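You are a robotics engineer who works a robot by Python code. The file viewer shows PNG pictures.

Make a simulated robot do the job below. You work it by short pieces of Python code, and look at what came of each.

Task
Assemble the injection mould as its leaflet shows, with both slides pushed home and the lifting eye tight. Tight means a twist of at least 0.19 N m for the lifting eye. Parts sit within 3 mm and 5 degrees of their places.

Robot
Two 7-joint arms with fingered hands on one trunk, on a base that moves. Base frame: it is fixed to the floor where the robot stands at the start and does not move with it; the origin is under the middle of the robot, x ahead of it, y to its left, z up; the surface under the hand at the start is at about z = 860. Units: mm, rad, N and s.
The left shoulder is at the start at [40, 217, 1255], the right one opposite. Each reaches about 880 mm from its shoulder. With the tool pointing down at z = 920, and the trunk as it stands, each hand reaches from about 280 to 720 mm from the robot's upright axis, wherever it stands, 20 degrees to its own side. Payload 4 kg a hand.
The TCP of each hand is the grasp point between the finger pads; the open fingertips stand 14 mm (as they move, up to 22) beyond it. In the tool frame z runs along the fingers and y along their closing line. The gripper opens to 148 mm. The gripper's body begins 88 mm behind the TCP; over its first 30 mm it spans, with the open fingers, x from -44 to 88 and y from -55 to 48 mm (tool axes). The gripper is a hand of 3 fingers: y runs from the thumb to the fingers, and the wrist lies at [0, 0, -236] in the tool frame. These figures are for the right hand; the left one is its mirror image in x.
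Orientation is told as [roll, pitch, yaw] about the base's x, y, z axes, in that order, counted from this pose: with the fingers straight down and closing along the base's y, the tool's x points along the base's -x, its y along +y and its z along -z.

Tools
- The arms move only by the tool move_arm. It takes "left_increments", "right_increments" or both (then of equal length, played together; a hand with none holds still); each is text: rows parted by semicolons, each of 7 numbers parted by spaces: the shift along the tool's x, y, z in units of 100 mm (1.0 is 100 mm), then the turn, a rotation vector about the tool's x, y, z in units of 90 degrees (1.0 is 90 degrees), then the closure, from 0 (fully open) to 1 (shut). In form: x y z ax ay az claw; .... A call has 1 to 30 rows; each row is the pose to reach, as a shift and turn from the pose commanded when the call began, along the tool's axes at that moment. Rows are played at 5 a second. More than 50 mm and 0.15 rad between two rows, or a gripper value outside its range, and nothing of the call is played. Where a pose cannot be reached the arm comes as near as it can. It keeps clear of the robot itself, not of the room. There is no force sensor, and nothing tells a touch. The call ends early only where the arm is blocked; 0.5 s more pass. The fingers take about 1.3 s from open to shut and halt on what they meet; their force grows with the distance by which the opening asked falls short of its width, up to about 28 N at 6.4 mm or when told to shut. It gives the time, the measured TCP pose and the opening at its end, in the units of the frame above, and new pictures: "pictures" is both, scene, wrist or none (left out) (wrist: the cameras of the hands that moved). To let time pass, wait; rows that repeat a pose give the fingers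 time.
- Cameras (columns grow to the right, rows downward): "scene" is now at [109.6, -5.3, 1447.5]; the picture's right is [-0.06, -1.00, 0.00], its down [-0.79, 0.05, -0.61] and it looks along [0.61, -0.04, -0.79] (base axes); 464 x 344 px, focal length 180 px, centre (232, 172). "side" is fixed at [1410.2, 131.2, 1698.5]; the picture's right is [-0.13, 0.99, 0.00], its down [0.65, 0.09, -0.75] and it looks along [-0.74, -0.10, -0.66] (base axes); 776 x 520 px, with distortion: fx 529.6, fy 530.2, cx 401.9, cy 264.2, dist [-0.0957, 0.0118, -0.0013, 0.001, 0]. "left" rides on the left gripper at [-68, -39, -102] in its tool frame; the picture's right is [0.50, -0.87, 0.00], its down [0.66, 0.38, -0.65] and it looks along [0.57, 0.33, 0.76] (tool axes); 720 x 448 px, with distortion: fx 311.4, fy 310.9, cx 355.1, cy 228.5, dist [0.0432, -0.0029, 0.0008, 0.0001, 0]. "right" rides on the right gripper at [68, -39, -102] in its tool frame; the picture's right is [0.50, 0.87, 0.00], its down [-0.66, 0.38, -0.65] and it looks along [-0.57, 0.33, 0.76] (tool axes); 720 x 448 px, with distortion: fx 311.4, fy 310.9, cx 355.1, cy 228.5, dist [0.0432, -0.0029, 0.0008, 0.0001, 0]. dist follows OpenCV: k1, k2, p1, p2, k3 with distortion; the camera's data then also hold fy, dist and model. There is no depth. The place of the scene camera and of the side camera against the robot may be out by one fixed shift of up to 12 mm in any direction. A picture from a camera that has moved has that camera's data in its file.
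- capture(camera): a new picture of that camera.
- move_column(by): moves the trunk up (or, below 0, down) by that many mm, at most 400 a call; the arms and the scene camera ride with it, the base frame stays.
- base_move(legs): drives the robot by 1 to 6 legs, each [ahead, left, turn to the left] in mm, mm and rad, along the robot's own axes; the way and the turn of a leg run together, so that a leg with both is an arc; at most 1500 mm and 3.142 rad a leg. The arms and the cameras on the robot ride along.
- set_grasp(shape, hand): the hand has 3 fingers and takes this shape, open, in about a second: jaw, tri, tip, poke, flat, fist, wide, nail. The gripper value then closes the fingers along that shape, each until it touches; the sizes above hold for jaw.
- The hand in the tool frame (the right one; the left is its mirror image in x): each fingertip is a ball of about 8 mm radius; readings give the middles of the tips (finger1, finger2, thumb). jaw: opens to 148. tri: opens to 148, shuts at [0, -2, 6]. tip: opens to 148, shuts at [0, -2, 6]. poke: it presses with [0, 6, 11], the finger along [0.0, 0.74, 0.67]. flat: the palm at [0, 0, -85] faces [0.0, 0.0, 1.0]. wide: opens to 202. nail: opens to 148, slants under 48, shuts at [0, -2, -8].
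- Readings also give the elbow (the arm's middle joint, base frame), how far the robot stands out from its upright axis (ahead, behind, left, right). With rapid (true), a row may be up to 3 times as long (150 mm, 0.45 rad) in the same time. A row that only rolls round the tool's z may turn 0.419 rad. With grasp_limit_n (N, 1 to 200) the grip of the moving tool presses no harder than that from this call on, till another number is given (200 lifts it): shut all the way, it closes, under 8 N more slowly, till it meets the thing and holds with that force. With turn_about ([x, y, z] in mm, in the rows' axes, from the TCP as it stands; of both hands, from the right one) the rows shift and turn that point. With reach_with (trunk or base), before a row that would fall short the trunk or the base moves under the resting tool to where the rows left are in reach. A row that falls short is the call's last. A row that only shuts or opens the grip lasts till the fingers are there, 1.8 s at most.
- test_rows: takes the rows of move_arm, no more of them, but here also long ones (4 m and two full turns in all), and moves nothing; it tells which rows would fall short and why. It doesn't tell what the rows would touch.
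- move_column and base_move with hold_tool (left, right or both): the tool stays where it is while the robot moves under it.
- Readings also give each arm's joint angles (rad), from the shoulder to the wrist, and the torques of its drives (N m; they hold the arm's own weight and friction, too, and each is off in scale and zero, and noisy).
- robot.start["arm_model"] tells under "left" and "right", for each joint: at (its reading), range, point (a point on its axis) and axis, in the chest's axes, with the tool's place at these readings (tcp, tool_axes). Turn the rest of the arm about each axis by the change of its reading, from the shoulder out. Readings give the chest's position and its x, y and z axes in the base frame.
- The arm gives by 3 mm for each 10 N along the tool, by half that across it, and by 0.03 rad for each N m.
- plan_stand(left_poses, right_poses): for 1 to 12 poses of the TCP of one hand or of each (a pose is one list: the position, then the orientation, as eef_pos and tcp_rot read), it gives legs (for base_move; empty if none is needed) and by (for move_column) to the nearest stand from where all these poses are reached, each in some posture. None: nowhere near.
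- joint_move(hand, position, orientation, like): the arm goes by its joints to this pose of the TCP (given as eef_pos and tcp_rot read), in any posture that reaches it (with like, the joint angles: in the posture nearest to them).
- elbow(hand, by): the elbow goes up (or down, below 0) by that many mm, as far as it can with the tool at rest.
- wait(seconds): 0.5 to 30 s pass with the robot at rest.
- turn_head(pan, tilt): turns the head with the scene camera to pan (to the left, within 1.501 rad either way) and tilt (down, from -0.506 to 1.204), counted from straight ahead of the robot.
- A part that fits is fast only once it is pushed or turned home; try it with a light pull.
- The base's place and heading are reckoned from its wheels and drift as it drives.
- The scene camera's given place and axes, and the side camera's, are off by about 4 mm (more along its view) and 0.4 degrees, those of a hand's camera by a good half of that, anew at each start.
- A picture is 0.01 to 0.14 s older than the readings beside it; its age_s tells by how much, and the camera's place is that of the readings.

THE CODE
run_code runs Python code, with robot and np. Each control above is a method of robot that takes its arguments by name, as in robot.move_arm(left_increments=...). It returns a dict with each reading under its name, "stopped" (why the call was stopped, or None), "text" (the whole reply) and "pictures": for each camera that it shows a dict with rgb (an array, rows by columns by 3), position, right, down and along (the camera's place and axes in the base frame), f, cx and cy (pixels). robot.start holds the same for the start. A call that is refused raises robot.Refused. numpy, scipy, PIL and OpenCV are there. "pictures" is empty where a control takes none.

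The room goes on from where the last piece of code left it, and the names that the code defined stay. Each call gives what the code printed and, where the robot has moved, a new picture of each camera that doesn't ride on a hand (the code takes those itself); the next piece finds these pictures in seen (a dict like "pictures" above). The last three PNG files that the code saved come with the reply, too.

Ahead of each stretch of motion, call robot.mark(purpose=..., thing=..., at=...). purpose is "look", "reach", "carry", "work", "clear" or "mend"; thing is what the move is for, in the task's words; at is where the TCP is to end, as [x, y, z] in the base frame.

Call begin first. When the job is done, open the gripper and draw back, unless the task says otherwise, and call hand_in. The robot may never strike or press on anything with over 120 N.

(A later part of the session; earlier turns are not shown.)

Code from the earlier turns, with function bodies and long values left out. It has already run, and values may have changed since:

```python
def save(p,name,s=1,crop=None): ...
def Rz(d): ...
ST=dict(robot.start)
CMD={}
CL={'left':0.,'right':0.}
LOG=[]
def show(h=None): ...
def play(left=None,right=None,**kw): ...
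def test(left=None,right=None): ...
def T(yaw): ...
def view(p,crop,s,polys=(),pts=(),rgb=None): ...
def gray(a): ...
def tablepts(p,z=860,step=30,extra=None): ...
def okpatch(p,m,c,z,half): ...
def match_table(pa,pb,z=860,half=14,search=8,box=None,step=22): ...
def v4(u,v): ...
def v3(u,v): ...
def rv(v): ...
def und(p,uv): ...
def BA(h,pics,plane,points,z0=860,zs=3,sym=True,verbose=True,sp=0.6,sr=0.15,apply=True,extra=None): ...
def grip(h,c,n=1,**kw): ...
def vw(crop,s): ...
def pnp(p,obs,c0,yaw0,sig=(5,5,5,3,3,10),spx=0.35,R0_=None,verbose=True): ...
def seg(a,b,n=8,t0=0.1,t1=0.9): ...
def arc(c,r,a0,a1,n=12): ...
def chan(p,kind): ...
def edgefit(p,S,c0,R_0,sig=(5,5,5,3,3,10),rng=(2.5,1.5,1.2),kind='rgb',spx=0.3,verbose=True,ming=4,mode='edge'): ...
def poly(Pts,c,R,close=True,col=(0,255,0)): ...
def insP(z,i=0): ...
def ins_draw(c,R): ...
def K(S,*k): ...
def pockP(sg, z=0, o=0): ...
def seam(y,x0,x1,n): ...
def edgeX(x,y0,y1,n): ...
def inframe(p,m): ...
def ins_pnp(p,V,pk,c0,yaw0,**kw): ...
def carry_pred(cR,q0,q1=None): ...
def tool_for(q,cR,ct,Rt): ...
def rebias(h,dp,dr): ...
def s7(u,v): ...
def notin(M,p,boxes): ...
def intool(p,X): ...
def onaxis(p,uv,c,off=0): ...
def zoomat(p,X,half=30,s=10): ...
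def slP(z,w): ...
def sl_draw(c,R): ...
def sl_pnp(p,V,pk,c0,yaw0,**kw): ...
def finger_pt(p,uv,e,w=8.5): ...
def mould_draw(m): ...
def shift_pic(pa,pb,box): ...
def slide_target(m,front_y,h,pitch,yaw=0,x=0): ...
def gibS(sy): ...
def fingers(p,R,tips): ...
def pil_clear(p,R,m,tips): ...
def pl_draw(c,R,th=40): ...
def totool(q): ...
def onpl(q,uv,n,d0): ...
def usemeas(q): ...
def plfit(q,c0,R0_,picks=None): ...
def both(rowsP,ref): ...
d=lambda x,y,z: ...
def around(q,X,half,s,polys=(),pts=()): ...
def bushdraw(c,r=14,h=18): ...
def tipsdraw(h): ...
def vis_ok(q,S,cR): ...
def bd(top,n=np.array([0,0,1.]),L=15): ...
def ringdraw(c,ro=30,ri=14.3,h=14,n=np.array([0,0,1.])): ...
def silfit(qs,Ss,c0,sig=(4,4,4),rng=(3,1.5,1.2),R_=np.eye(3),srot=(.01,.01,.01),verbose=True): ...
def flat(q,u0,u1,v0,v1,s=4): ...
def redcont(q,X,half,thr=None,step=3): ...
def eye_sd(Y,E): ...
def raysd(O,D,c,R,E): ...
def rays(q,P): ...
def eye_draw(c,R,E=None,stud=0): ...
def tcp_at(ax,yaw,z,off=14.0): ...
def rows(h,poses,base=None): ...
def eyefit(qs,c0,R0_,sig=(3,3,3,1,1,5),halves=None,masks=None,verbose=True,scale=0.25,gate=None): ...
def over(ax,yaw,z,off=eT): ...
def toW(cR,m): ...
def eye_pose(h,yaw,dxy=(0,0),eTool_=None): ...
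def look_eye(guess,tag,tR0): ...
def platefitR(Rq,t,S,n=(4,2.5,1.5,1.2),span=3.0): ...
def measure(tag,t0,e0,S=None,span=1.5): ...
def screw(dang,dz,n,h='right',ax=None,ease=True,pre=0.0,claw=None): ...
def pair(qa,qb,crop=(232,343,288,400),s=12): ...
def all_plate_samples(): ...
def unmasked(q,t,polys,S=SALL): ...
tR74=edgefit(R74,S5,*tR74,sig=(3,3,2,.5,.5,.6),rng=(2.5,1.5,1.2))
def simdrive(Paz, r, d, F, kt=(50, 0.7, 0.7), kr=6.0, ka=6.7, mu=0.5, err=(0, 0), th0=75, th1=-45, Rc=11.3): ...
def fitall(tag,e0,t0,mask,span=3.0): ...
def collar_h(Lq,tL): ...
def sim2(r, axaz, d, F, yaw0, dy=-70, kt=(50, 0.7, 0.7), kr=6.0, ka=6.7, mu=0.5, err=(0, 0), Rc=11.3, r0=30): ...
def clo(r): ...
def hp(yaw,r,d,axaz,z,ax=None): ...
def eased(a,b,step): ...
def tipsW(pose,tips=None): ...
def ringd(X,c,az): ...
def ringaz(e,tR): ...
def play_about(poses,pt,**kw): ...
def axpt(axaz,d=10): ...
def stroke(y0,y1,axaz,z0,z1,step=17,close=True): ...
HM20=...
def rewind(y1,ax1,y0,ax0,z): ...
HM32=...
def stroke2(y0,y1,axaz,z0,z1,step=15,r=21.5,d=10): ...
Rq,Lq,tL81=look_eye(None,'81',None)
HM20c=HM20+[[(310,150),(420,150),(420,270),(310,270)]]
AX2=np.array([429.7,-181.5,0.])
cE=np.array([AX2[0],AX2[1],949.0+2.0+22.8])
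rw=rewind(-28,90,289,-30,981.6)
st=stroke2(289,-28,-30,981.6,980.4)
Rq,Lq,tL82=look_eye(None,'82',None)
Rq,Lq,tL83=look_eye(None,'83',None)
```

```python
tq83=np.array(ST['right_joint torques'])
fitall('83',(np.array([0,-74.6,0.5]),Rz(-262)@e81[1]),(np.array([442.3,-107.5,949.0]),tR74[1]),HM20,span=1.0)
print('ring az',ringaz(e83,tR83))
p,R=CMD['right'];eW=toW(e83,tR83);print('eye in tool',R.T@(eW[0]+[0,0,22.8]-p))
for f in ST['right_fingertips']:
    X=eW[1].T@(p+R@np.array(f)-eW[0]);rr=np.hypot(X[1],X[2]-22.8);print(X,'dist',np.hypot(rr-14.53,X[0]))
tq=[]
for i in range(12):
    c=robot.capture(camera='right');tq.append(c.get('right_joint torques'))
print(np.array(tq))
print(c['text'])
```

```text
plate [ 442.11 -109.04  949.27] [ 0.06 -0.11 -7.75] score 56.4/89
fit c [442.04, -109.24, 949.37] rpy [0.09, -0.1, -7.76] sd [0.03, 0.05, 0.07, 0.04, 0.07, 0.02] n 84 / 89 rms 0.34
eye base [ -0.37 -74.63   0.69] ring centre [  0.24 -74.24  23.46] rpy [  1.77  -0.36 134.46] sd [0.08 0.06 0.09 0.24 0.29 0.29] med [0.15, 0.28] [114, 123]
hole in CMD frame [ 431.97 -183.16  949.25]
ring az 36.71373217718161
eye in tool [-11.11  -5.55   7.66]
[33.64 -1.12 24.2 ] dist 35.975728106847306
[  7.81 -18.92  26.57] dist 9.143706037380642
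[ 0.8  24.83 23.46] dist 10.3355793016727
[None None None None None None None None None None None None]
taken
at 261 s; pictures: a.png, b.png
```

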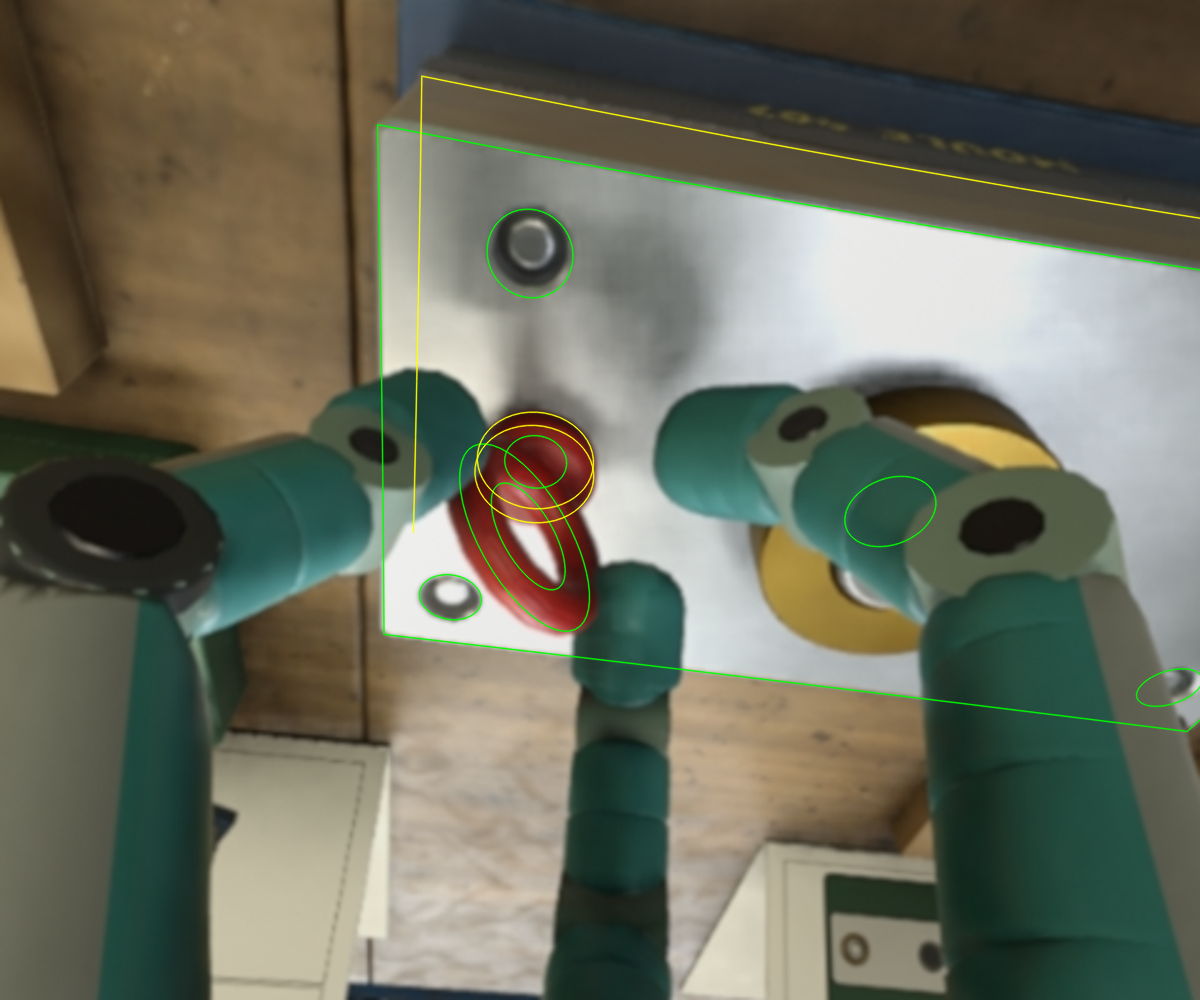

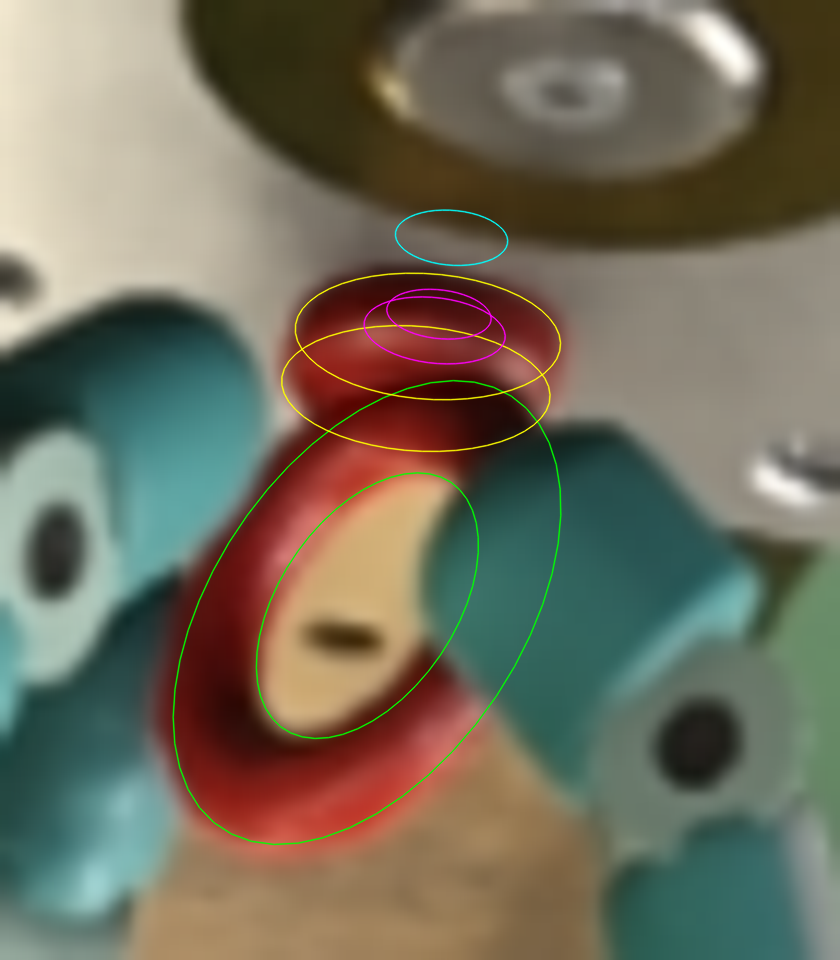

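```python
zf=980.0
cE=np.array([AX2[0],AX2[1],949.2+0.7+22.8])
re=[hp(-27,28,10,-30,980.4),hp(-20,31,10,-30,980.3),hp(-12,31,10,-30,zf),hp(-4,31,10,-30,zf),hp(4,31,10,-30,zf),hp(12,29,10,-31,zf),hp(19,25,10,-32,zf),hp(22,20,10,-33,zf),hp(18,20,10,-33,zf),hp(13,20,10,-33,zf),hp(8,20,10,-33,zf),hp(4,20,10,-33,zf),hp(1,20,10,-33,zf)]
for q in re: print(ringd(tipsW(q),cE,36.7))
robot.mark(purpose='work',thing='lifting eye',at=[float(x) for x in re[-1][0]])
r=play(right=re,grasp_limit_n=24)
show('right');print(ST['right_fingertips'],ST['right_joint torques'])
Rq,Lq,tL84=look_eye(None,'84',None)
fitall('84',(np.array([0,-74.6,0.6]),e83[1]),(np.array([441.5,-108.5,949.2]),tR74[1]),HM20,span=2.0)
print('ring az',ringaz(e84,tR84),collar_h(L84,tL84))
p,R=CMD['right'];eW=toW(e84,tR84);print('eye in tool',R.T@(eW[0]+[0,0,22.8]-p))
for f in ST['right_fingertips']:
    X=eW[1].T@(p+R@np.array(f)-eW[0]);rr=np.hypot(X[1],X[2]-22.8);print(X,'dist',np.hypot(rr-14.53,X[0]))
```

```text
[27.74 -0.92 -1.62]
[30.66  1.34  2.01]
[28.81  1.01  3.24]
[26.81  1.28  4.81]
[24.79  2.11  6.61]
[20.99  2.11  6.48]
[15.66  1.51  4.29]
[10.51  0.92  0.34]
[11.49 -0.09 -0.65]
[12.74 -1.35 -1.9 ]
[14.   -2.61 -3.16]
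[15.01 -3.61 -4.17]
[15.77 -4.35 -4.93]
right pos [ 423.3 -178.6  980.2] rpy [-0.17, -0.06, 1.2] w 22.7 cmd-meas [-2.08  2.4  -0.2 ] q [1.36, 0.58, -1.41, 2.09, -2.43, 2.1, 2.18] elb [328.4, -440.9, 1189.8]
t 264.7 stopped None base [29.2, -3.9, -0.138] chest [35.4, -4.9, 1250.1]
[[6.4, 3.1, 1.5], [-6.9, 10.2, 0.6], [-0.6, -19.4, 6.3]] [10.92, 0.62, 5.37, 2.11, 0.7, 0.13, 0.22]
shot right cmd [ 421.22 -176.2   980.  ] meas-cmd [ 2.08 -2.4   0.2 ] pic-cmd [ 1.44 -4.56 -0.5 ] rot [-0.17, -0.06, 0.2] [-0.27, 0.01, 0.19] w 22.7
shot left cmd [ 470.   90. 1010.] meas-cmd [ 1.8 -2.9 -0.1] pic-cmd [ 3.56 -2.02 -0.28] rot [0.0, 0.16, -0.18] [0.09, 0.15, -0.06] w 147.6
plate [ 438.85 -106.06  950.41] [ 0.34  0.13 -8.14] score 51.2/79
fit c [438.85, -106.07, 950.45] rpy [0.33, 0.17, -8.15] sd [0.04, 0.06, 0.12, 0.06, 0.1, 0.03] n 61 / 79 rms 0.23
eye base [  0.81 -77.31   0.94] ring centre [  0.88 -74.    23.49] rpy [  5.95   5.86 134.38] sd [0.12 0.11 0.1  0.45 0.46 0.29] med [0.12, 0.29] [66, 64]
hole in CMD frame [ 428.27 -179.92  950.02]
ring az 35.65170021023886 [0.2 0.3 0.4 1.3 1.1 1.5]
eye in tool [-7.36 -6.64  6.25]
[13.17  8.54 28.23] dist 13.89509742065197
[11.23 -6.27 30.46] dist 12.144796541729104
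[-8.68 15.05 20.59] dist 8.706076985688991
at 265 s; pictures: scene, side, a.png, b.png
```

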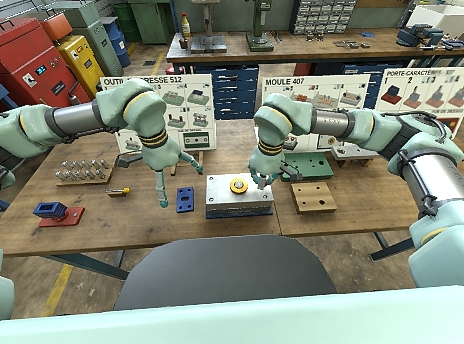

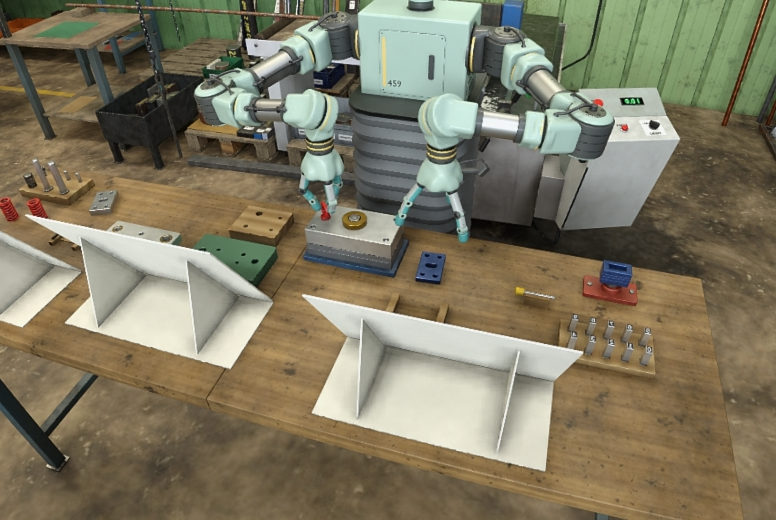

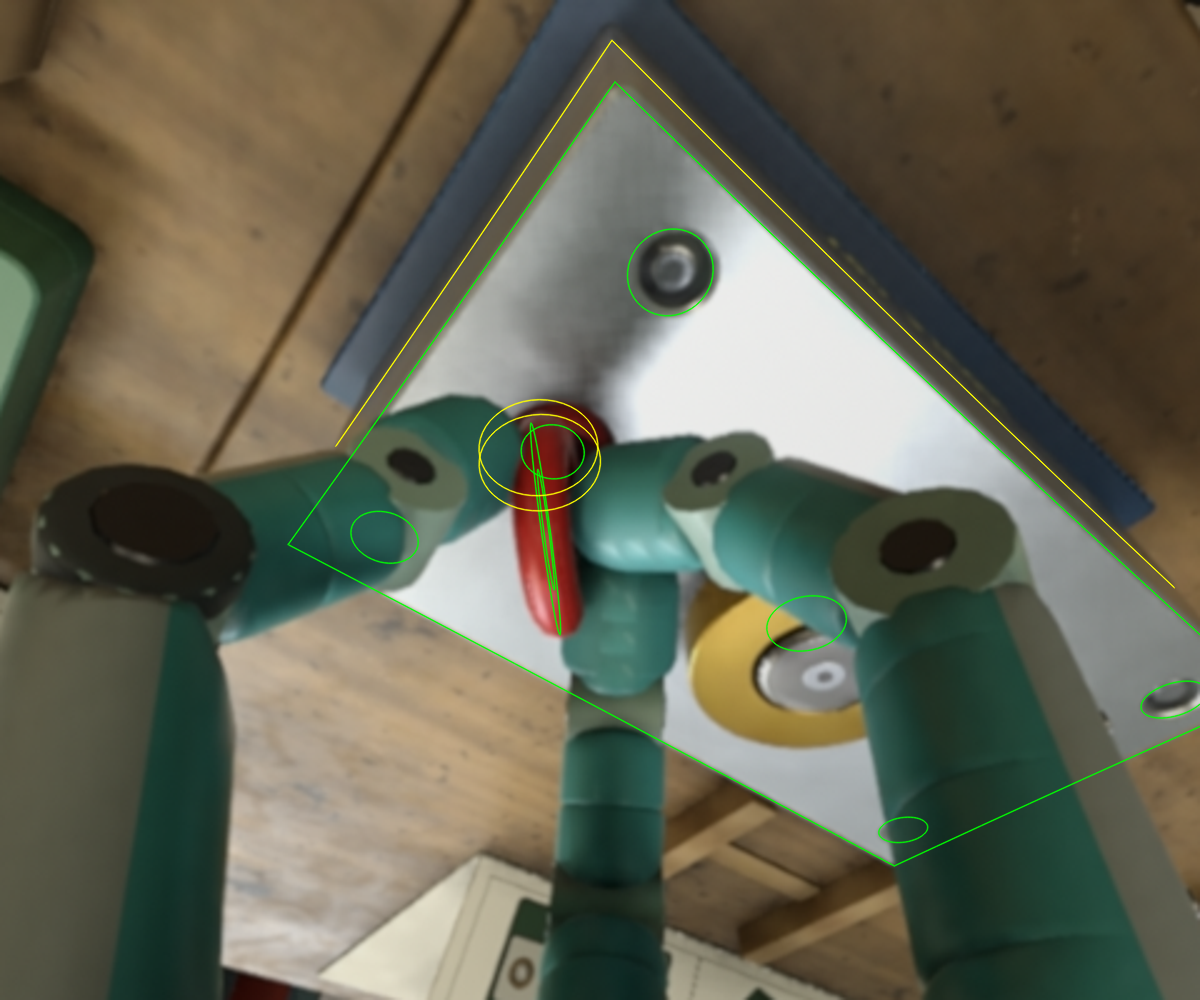

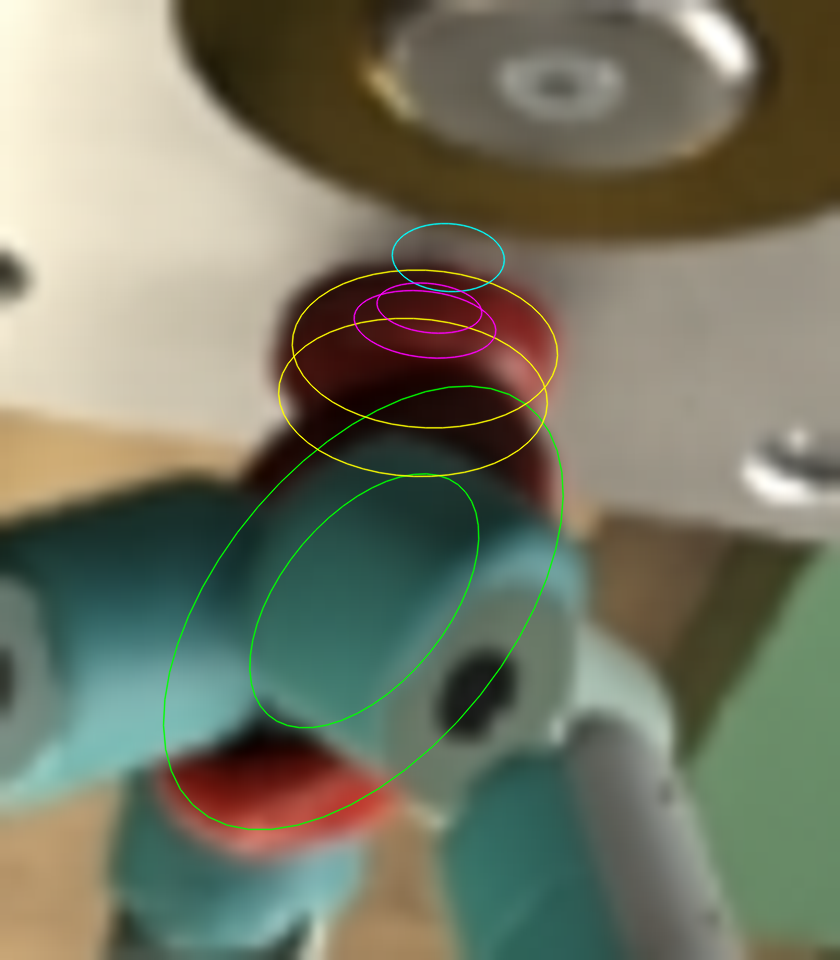

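```python
for L in LOG[-22:]:
    if 'right_joint torques' in L:
        print('%.1f'%L['time_s'],'yaw %.0f'%np.degrees(L['right_tcp_rot'][2]),np.array(L['right_joint torques']),'| L',np.array(L['left_joint torques']))
a=np.array([L['left_joint torques'] for L in LOG[-14:] if 'left_joint torques' in L]);print(a.std(0))
a=np.array([L['right_joint torques'][6] for L in LOG if 'right_joint torques' in L]);print(len(a),np.median(a),a.std(),a[-60:])
```

```text
189.9 yaw 22 [12.58  1.54  4.91  1.65 -0.2  -0.42  0.02] | L [15.95  0.77  6.36  1.01  0.   -0.02 -0.06]
190.9 yaw 22 [13.13  1.34  5.63  1.97  0.05 -0.03  0.07] | L [16.33  1.55  6.34  1.36  0.    0.01 -0.02]
196.3 yaw 173 [10.21 -2.59  5.28  0.81  0.06 -0.01  0.11] | L [16.14  0.87  6.32  1.13 -0.01  0.   -0.05]
198.4 yaw 172 [10.21 -2.16  5.55  1.31  0.   -0.04  0.09] | L [15.96  1.12  6.46  1.09 -0.01  0.   -0.05]
201.8 yaw 172 [10.05 -1.49  4.78  0.67  0.05 -0.23  0.  ] | L [16.16  1.2   6.36  1.05 -0.01 -0.01 -0.07]
203.5 yaw 172 [10.55 -2.93  5.45  0.64  0.13 -0.01  0.04] | L [15.96  1.13  6.36  1.11 -0.03 -0.01 -0.04]
207.8 yaw -72 [12.28  0.3   5.04 -0.06  0.07 -0.14 -0.07] | L [15.94  1.41  6.44  1.17 -0.02  0.   -0.04]
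209.4 yaw -72 [10.97 -0.26  4.05  0.36  0.06  0.1   0.03] | L [15.82  0.83  6.35  0.85 -0.01 -0.06 -0.07]
210.4 yaw -72 [12.67  0.    5.14  0.23  0.07 -0.24  0.14] | L [16.11  1.42  6.43  1.22 -0.01 -0.04 -0.07]
211.4 yaw -72 [11.82 -0.61  4.7  -0.11 -0.12 -0.28 -0.02] | L [16.14  1.17  6.38  1.14  0.01 -0.01 -0.04]
215.2 yaw 168 [10.26 -1.55  5.23  2.48  1.13 -0.5   0.  ] | L [15.97  0.79  6.37  1.02  0.   -0.04 -0.05]
218.5 yaw 73 [11.97  0.24  6.02  0.09 -1.4  -1.83  0.07] | L [16.05  1.17  6.31  1.   -0.02 -0.01 -0.06]
221.9 yaw -32 [12.75  8.2   5.01  0.05 -2.16 -0.6  -0.01] | L [16.31  1.44  6.39  1.45 -0.02  0.   -0.03]
226.9 yaw -83 [11.94 -0.85  4.99  0.49  0.11 -0.18  0.05] | L [15.86  1.16  6.4   1.2  -0.03 -0.03 -0.05]
232.4 yaw -28 [12.01  1.88  4.88  1.78 -0.43 -0.04  0.14] | L [15.89  1.52  6.43  1.36  0.    0.   -0.05]
236.4 yaw -69 [12.75  0.17  5.23  0.49  0.08 -0.17  0.01] | L [16.03  1.26  6.35  1.3   0.   -0.02 -0.04]
242.0 yaw -28 [12.74  1.88  5.04  1.33 -0.56 -0.32  0.01] | L [16.06  0.92  6.4   1.19 -0.01 -0.02 -0.05]
246.1 yaw -71 [13.4  -1.32  4.17  0.44  0.15 -0.03  0.05] | L [15.97  1.15  6.3   1.11 -0.02  0.01 -0.05]
251.7 yaw -28 [11.91  1.49  5.47  2.04  0.13  0.11  0.09] | L [16.03  1.03  6.34  1.05 -0.02 -0.02 -0.04]
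255.8 yaw -71 [12.75  0.24  4.65  0.09  0.2  -0.07 -0.01] | L [16.01  1.1   6.48  1.25 -0.02 -0.03 -0.03]
261.4 yaw -28 [12.76  3.83  5.53 -0.24 -1.92 -0.77  0.23] | L [15.85  0.69  6.3   0.96  0.   -0.06 -0.1 ]
264.7 yaw 1 [10.92  0.62  5.37  2.11  0.7   0.13  0.22] | L [16.01  1.39  6.26  0.94 -0.01 -0.08 -0.1 ]
[0.12 0.24 0.06 0.15 0.01 0.02 0.02]
105 0.04 0.05563355975058168 [ 0.09  0.05  0.01  0.12  0.06  0.09 -0.01  0.05  0.11  0.15  0.06  0.04 -0.04  0.04  0.14  0.03  0.03  0.09  0.    0.04 -0.06 -0.01  0.05  0.04 -0.04  0.11  0.03  0.05  0.06  0.01  0.01  0.01  0.09
  0.05 -0.02  0.03  0.02 -0.04  0.02  0.07  0.11  0.09  0.    0.04 -0.07  0.03  0.14 -0.02  0.    0.07 -0.01  0.05  0.14  0.01  0.01  0.05  0.09 -0.01  0.23  0.22]
at 265 s; pictures: none, as the robot has not moved
```

```python
tw=[hp(y,20,10,-33,zf) for y in(-2,-5,-8)]
robot.mark(purpose='work',thing='lifting eye',at=[float(x) for x in tw[-1][0]])
r=play(right=tw)
show('right');print(ST['right_fingertips'],ST['right_joint torques'])
Rq,Lq,tL85=look_eye(None,'85',None)
save(np.hstack([view(q,(250,110,480,310),4) for q in(R84,R85)]),'a.png')
save(np.hstack([view(q,(225,343,288,410),10) for q in(L83,L84,L85)]),'b.png')
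```

```text
right pos [ 423.1 -177.1  980.7] rpy [-0.11, 0.06, -7.85] w 24.4 cmd-meas [-0.95  2.16 -0.7 ] q [1.34, 0.57, -1.38, 2.08, -2.45, 2.13, 2.32] elb [326.3, -439.0, 1182.0]
t 265.9 stopped None base [29.1, -3.8, -0.138] chest [35.0, -4.6, 1250.1]
[[12.4, 6.1, 4.1], [-10.1, 12.9, 3.3], [-0.2, -24.4, 6.6]] [11.16, 1.01, 4.84, 1.99, 0.27, -0.56, 0.13]
shot right cmd [ 422.15 -174.94  980.  ] meas-cmd [ 0.95 -2.16  0.7 ] pic-cmd [ 0.23 -4.11 -0.38] rot [-0.11, 0.07, 0.15] [-0.12, 0.17, 0.16] w 24.4
shot left cmd [ 470.   90. 1010.] meas-cmd [ 2.  -2.8 -0.3] pic-cmd [ 3.71 -1.84 -0.47] rot [0.0, 0.16, -0.18] [0.08, 0.17, -0.06] w 147.6
at 266 s; pictures: scene, side, a.png, b.png
```

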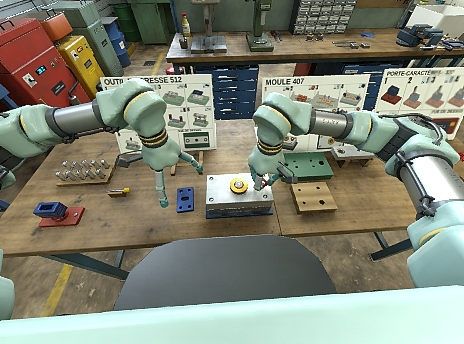

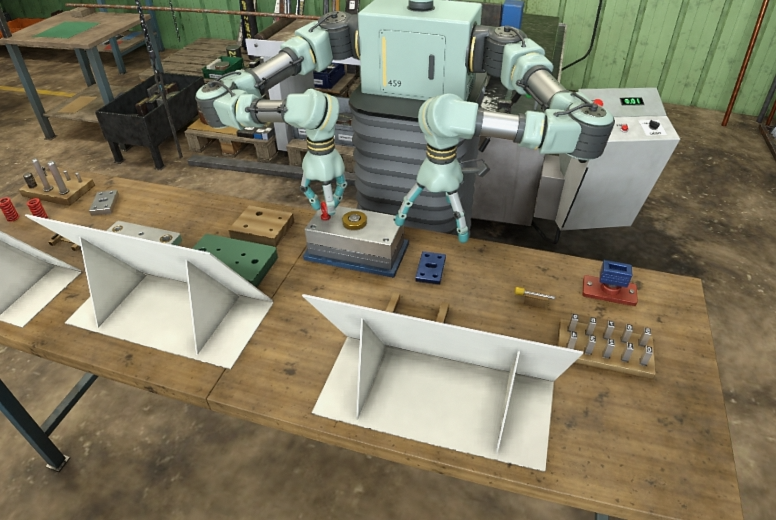

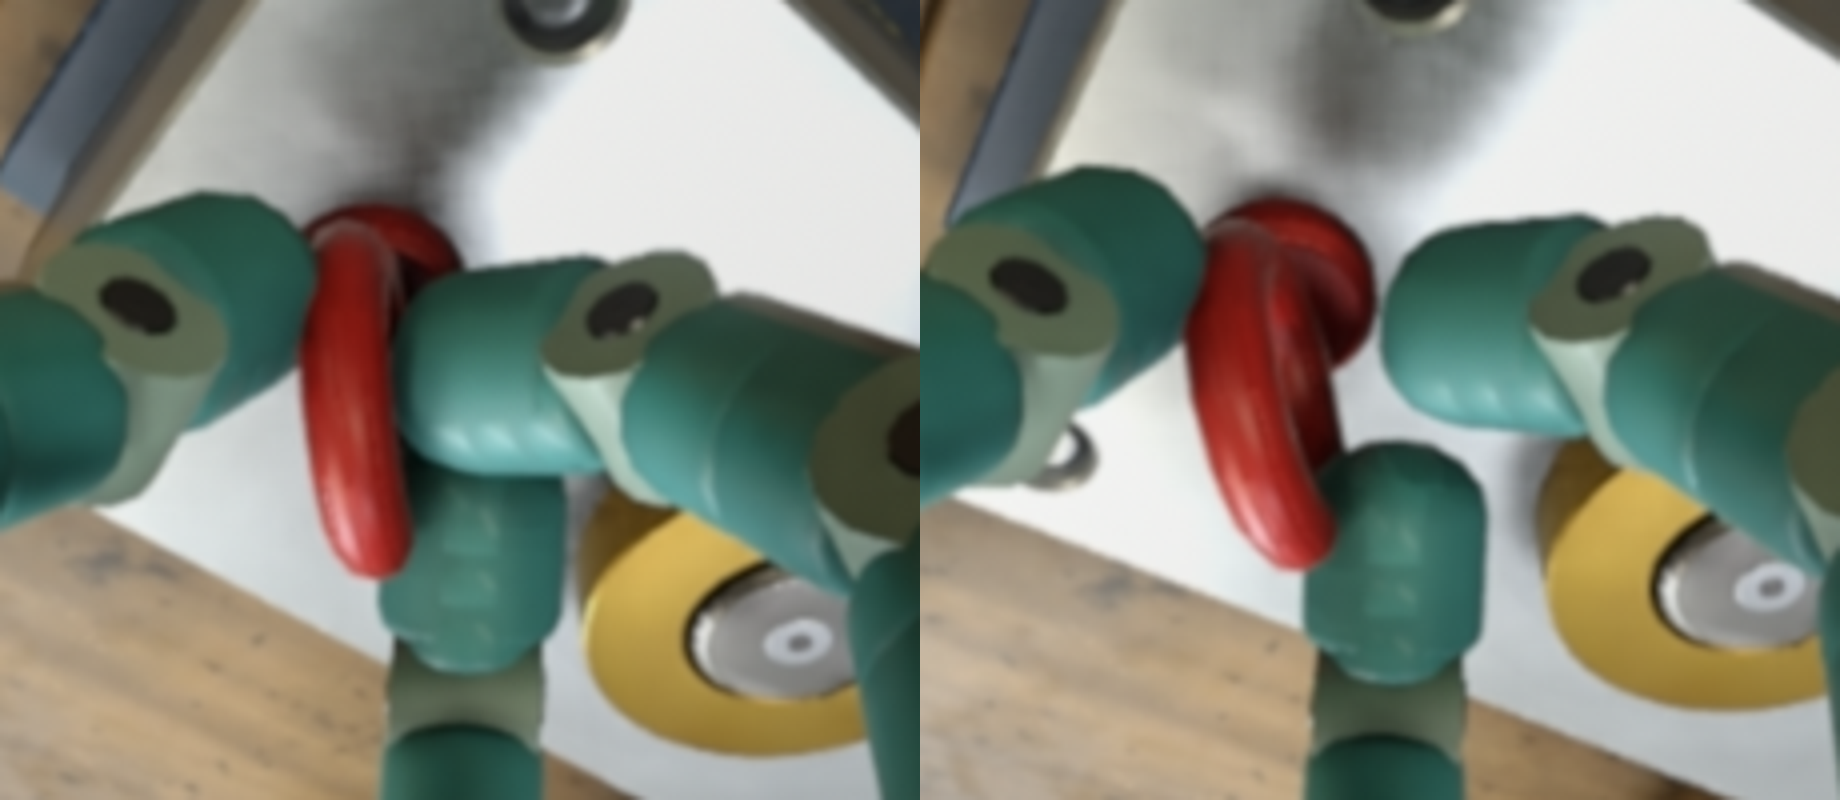

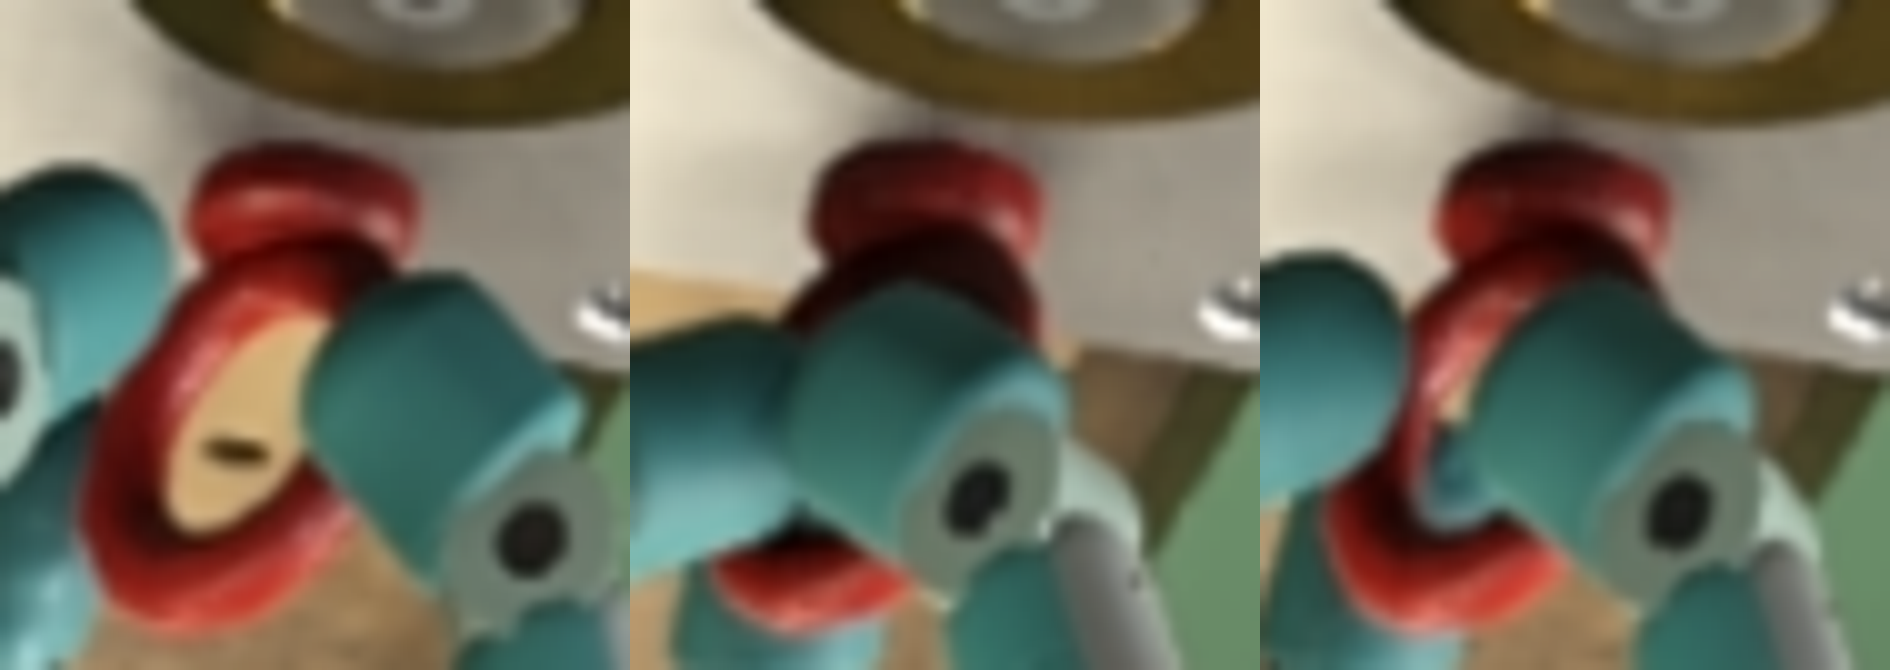

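```python
RAZ=36.5;AX3=np.array([430.0,-181.4,0.])
uu=np.array([np.cos(np.radians(RAZ)),np.sin(np.radians(RAZ)),0]);nn=np.array([-uu[1],uu[0],0])
def thp(yaw,r,a,b,z):
    th=AX3+a*uu+b*nn;az=np.radians(yaw+90)
    return (np.array([th[0]+r*np.cos(az),th[1]+r*np.sin(az),z]),T(yaw),clo(r))
cE=np.array([AX3[0],AX3[1],949.2+0.7+22.8])
cL=np.array([440.0,-107.5,949.2+14])
def rep(q):
    X=tipsW(q);Y=X-cE
    dl=np.hypot(np.maximum(np.linalg.norm((X-cL)[:,:2],axis=1)-29.5,0),X[:,2]-cL[2])-8.5
    print(np.c_[Y@uu,Y@nn].ravel(),'ring',ringd(X,cE,RAZ),'loc.ring %.1f'%dl.min())
rep((CMD['right'][0],CMD['right'][1],CL['right']))
ap=[hp(-6,27,10,-33,980.2),thp(-8,31,-22,-12,980.6),thp(-14,31,-18,-14.5,981.2),thp(-22,31,-15,-15,981.5),thp(-30,31,-13.3,-14.5,981.5),thp(-36,31,-12.8,-13,981.5)]
push=[thp(-38,31,-12.8,b,981.5) for b in(-11,-9,-7.5,-6.5)]
for q in ap+push: rep(q)
r=test(right=ap+push)
```

```text
[ -7.81  29.13  16.9    4.85 -16.48  -4.4 ] ring [17.97 -6.48 -7.06] loc.ring 23.8
[-10.92  35.53  23.56   3.94 -21.05 -10.13] ring [23.8  -2.01  0.17] loc.ring 21.2
[ -8.56  39.98  29.74   2.35 -22.   -12.  ] ring [28.5   3.55  2.28] loc.ring 20.1
[  0.8   35.79  34.96  -5.64 -18.   -14.5 ] ring [25.82  9.38  3.05] loc.ring 18.9
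[ 10.62  32.19  38.67 -13.59 -15.   -15.  ] ring [20.48 15.9   3.12] loc.ring 12.5
[ 18.64  28.66  40.05 -20.58 -13.3  -14.5 ] ring [17.08 20.96  2.63] loc.ring 8.7
[ 23.48  26.59  39.62 -24.62 -12.8  -13.  ] ring [16.2  23.32  1.18] loc.ring 7.2
[ 24.83  27.3   39.18 -24.44 -12.8  -11.  ] ring [17.33 22.89 -0.81] loc.ring 6.3
[ 24.83  29.3   39.18 -22.44 -12.8   -9.  ] ring [19.21 21.51 -2.79] loc.ring 5.6
[ 24.83  30.8   39.18 -20.94 -12.8   -7.5 ] ring [20.62 20.52 -4.27] loc.ring 5.1
[ 24.83  31.8   39.18 -19.94 -12.8   -6.5 ] ring [21.57 19.89 -5.25] loc.ring 4.9
every row is in reach
right fingertips at the last pose, as now bent (base frame): [[439.0, -158.0, 977.0], [460.0, -167.0, 978.0], [429.0, -190.0, 974.0]]
at 266 s; pictures: scene, side
```

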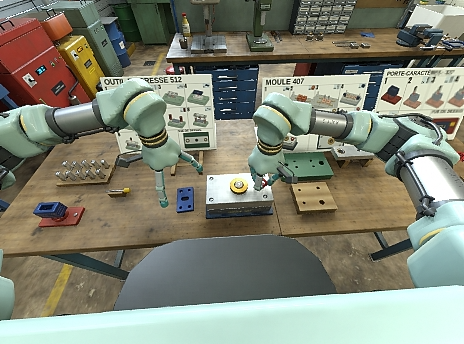

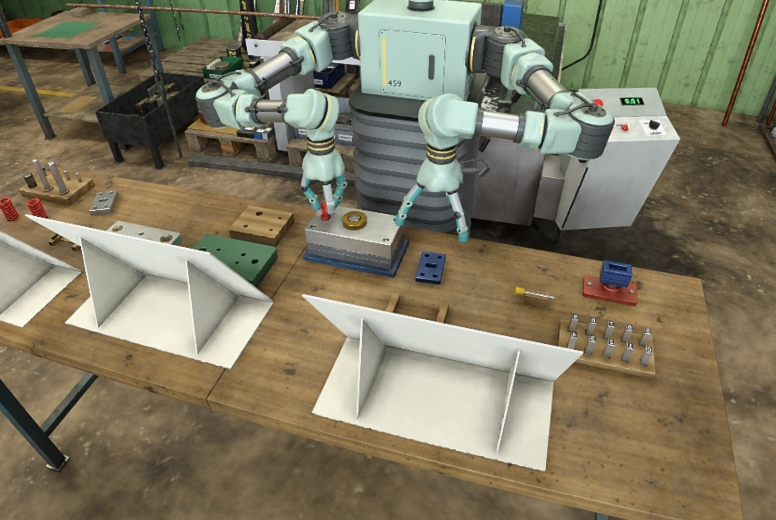

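```python
robot.mark(purpose='work',thing='lifting eye',at=[float(x) for x in push[-1][0]])
r=play(right=ap,grasp_limit_n=200)
show('right');print(ST['right_fingertips'],ST['right_joint torques'])
tq0=np.array(ST['right_joint torques']);q0=np.array(ST['right_joint angles'])
Rq,Lq,tL86=look_eye(None,'86',None)
fitall('86',(np.array([0,-74.6,0.6]),e83[1]),(np.array([440.2,-107.5,949.2]),tR74[1]),HM32+[[(270,100),(370,100),(370,230),(270,230)]],span=1.5)
print('ring az',ringaz(e86,tR86),collar_h(L86,tL86))
p,R=CMD['right'];eW=toW(e86,tR86)
for f in ST['right_fingertips']:
    X=eW[1].T@(p+R@np.array(f)-eW[0]);rr=np.hypot(X[1],X[2]-22.8);print(X,'dist',np.hypot(rr-14.53,X[0]))
```

```text
right pos [ 446.8 -175.3  982.1] rpy [-0.17, 0.29, -36.04] w 47.1 cmd-meas [-1.14  0.92 -0.6 ] q [1.3, 0.53, -1.31, 1.99, -2.53, 2.22, 2.68] elb [331.6, -425.6, 1171.2]
t 267.7 stopped None base [29.2, -3.9, -0.138] chest [34.6, -2.9, 1250.1]
[[27.0, 14.9, 4.3], [-26.8, 15.2, 5.9], [1.0, -31.9, 5.9]] [12.68, 0.96, 5.62, 1.91, 0.0, 0.09, 0.07]
shot right cmd [ 445.66 -174.38  981.5 ] meas-cmd [ 1.14 -0.92  0.6 ] pic-cmd [ 0.29 -1.8  -0.68] rot [0.03, 0.33, -0.04] [-0.07, 0.21, -0.11] w 47.1
shot left cmd [ 470.   90. 1010.] meas-cmd [ 2.  -2.4 -0.2] pic-cmd [ 1.98 -2.36 -1.22] rot [0.0, 0.16, -0.18] [0.12, 0.17, -0.01] w 147.6
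plate [ 438.82 -107.61  949.65] [ 0.2  -0.23 -7.93] score 27.1/44
fit c [438.82, -107.62, 949.61] rpy [0.2, -0.27, -7.92] sd [0.06, 0.09, 0.17, 0.08, 0.17, 0.05] n 41 / 44 rms 0.35
eye base [ -0.14 -73.99   1.11] ring centre [ -0.07 -73.96  23.89] rpy [  0.17  -0.08 137.32] sd [0.08 0.05 0.13 0.2  0.2  0.31] med [0.14, 0.26] [144, 57]
hole in CMD frame [ 428.54 -181.5   949.35]
ring az 39.39417083469516 [0.  0.  0.2 0.6 0.8 1.1]
[ 24.01 -25.09  26.66] dist 26.348197991682405
[-27.98 -38.94  25.04] dist 37.173582975696284
[-12.95  13.65  25.18] dist 12.971253979055147
at 268 s; pictures: scene, side, a.png, b.png
```

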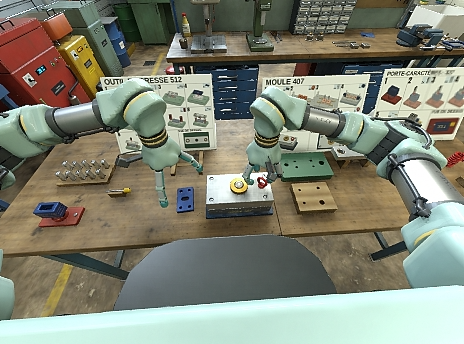

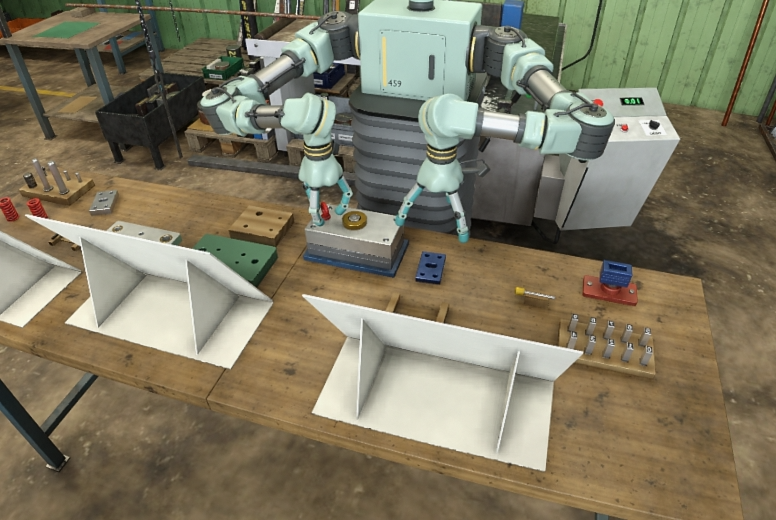

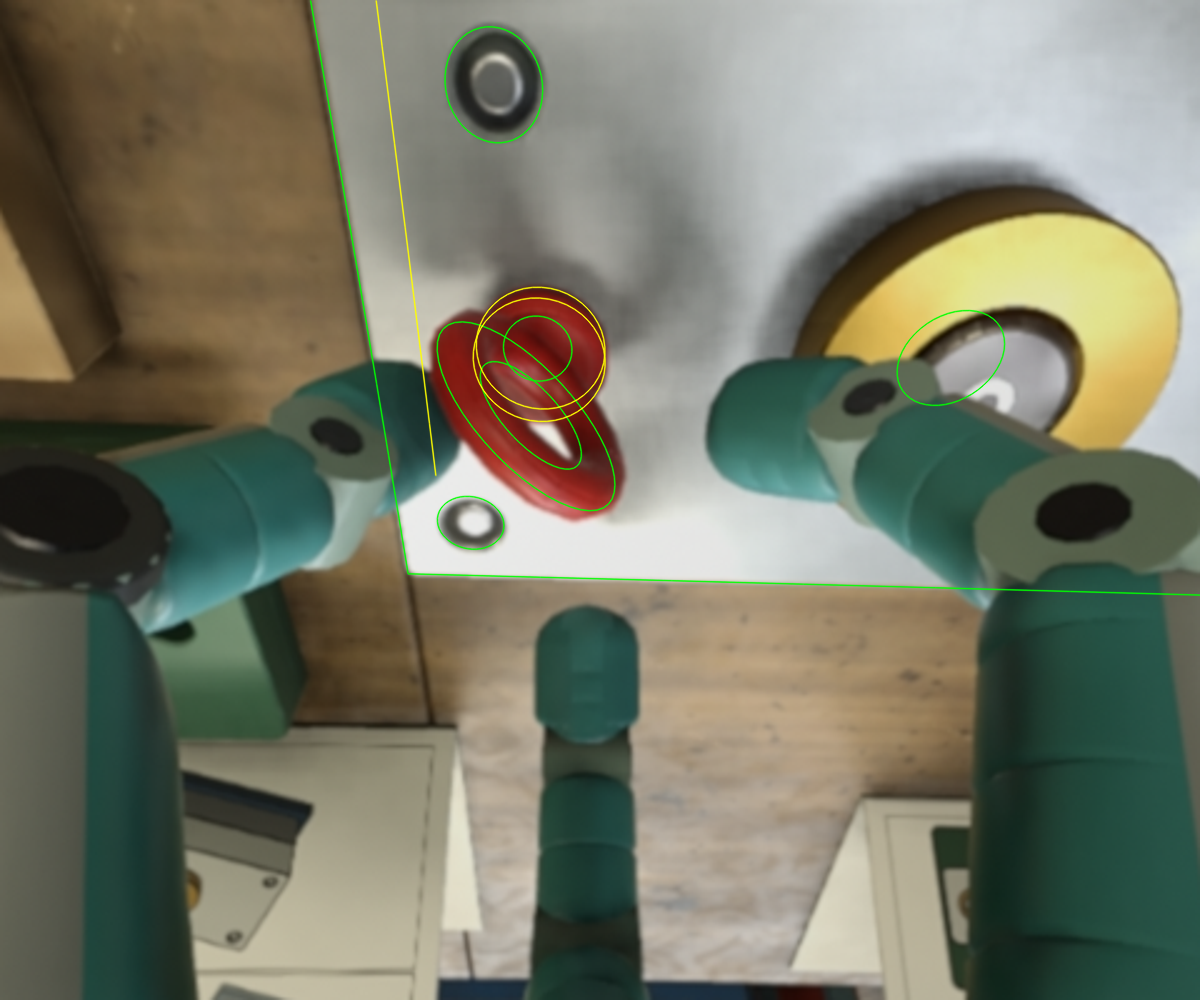

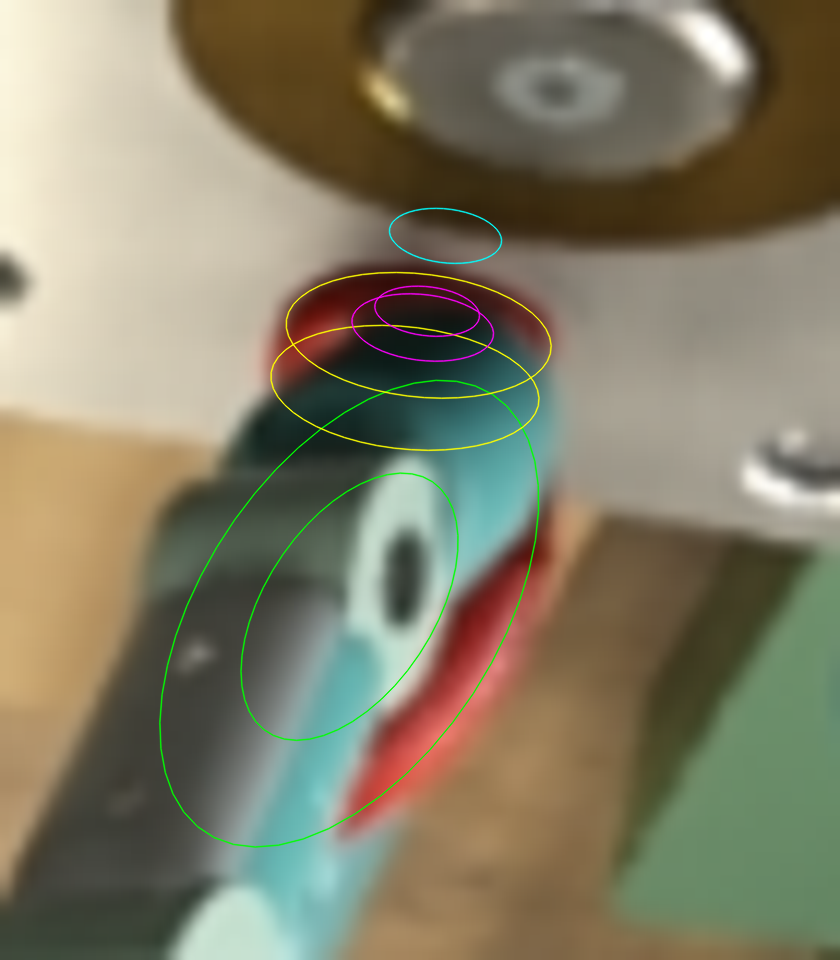

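```python
AM=robot.start['arm_model']['right']
def jac(q,chestp,chestA):
    Rr=np.eye(3);t=np.zeros(3);P=[];A=[]
    for i in range(7):
        a=Rr@np.array(AM['axis'][i]);pt=Rr@np.array(AM['point'][i])+t;P.append(pt);A.append(a)
        D=rv(a/np.linalg.norm(a)*(q[i]-AM['at'][i]));Rr=D@Rr;t=D@(t-pt)+pt
    C=np.array(chestA).T
    return np.array(P)@C.T+chestp,np.array(A)@C.T,C@(Rr@np.array(AM['tcp'])+t)+chestp
def load(tq0):
    P,A,tcp=jac(ST['right_joint angles'],np.array(ST['chest position']),ST['chest axes'])
    X=tcp+CMD['right'][1]@np.array(ST['right_fingertips'][2])
    J=np.cross(A,(X-P)/1000);d=np.array(ST['right_joint torques'])-tq0;w=1/np.array([.6,.7,.5,.4,.15,.2,.06])
    F=np.linalg.lstsq(J*w[:,None],d*w,rcond=None)[0]
    print('dtq',d,'F on eye',F,'|F| %.1f'%np.linalg.norm(F),'normal %.1f along %.1f'%(F@nn,F@uu),'res',d-J@F)
    return F
r=play(right=push)
show('right');print(ST['right_fingertips'],ST['right_joint torques'])
F=load(tq0)
Rq,Lq,tL87=look_eye(None,'87',None)
fitall('87',(np.array([0,-74.6,0.6]),e83[1]),(np.array([438.0,-105.5,949.4]),tR74[1]),HM32+[[(270,100),(370,100),(370,230),(270,230)]],span=2.0)
print('ring az',ringaz(e87,tR87),collar_h(L87,tL87))
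p,R=CMD['right'];eW=toW(e87,tR87)
for f in ST['right_fingertips']:
    X=eW[1].T@(p+R@np.array(f)-eW[0]);rr=np.hypot(X[1],X[2]-22.8);print(X,'dist',np.hypot(rr-14.53,X[0]))
```

```text
right pos [ 445.2 -173.4  981.4] rpy [-0.17, 0.06, -37.87] w 46.8 cmd-meas [-2.54  3.59  0.1 ] q [1.29, 0.52, -1.3, 2.0, -2.55, 2.23, 2.72] elb [332.9, -424.3, 1163.6]
t 269.0 stopped None base [29.2, -3.9, -0.138] chest [35.7, -5.0, 1250.2]
[[27.0, 14.9, 4.3], [-26.8, 15.2, 5.9], [1.0, -31.9, 5.9]] [11.77, 0.34, 4.7, 3.61, 1.04, 0.45, 0.18]
dtq [-0.91 -0.62 -0.92  1.7   1.04  0.36  0.11] F on eye [-3.88  2.55 -0.3 ] |F| 4.7 normal 4.4 along -1.6 res [ 0.35  0.56 -0.46  0.78  0.02 -0.18 -0.04]
shot right cmd [ 442.66 -169.81  981.5 ] meas-cmd [ 2.54 -3.59 -0.1 ] pic-cmd [ 1.53 -3.13 -1.29] rot [-0.1, 0.15, 0.13] [-0.03, 0.14, 0.26] w 46.8
shot left cmd [ 470.   90. 1010.] meas-cmd [ 2.2 -2.9 -0.3] pic-cmd [ 2.17 -2.82 -1.25] rot [0.0, 0.16, -0.18] [0.14, 0.18, -0.01] w 147.6
plate [ 438.05 -105.91  949.77] [ 0.28 -0.39 -8.05] score 28.2/45
fit c [438.05, -105.96, 949.68] rpy [0.31, -0.49, -8.03] sd [0.06, 0.09, 0.16, 0.07, 0.17, 0.05] n 41 / 45 rms 0.36
eye base [ -0.22 -74.12   1.12] ring centre [  0.19 -74.01  23.9 ] rpy [  0.92  -0.54 135.55] sd [0.14 0.06 0.24 0.2  0.23 0.31] med [0.14, 0.69] [149, 36]
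hole in CMD frame [ 427.64 -179.83  949.27]
ring az 37.53058183179752 [-1.5 -4.  -4.  -0.2  0.3  0.4]
[ 28.35 -25.35  26.77] dist 30.461360162392932
[-23.67 -39.1   25.62] dist 34.19094390946819
[-8.53 13.45 25.19] dist 8.570894443576597
at 269 s; pictures: scene, side, a.png, b.png
```

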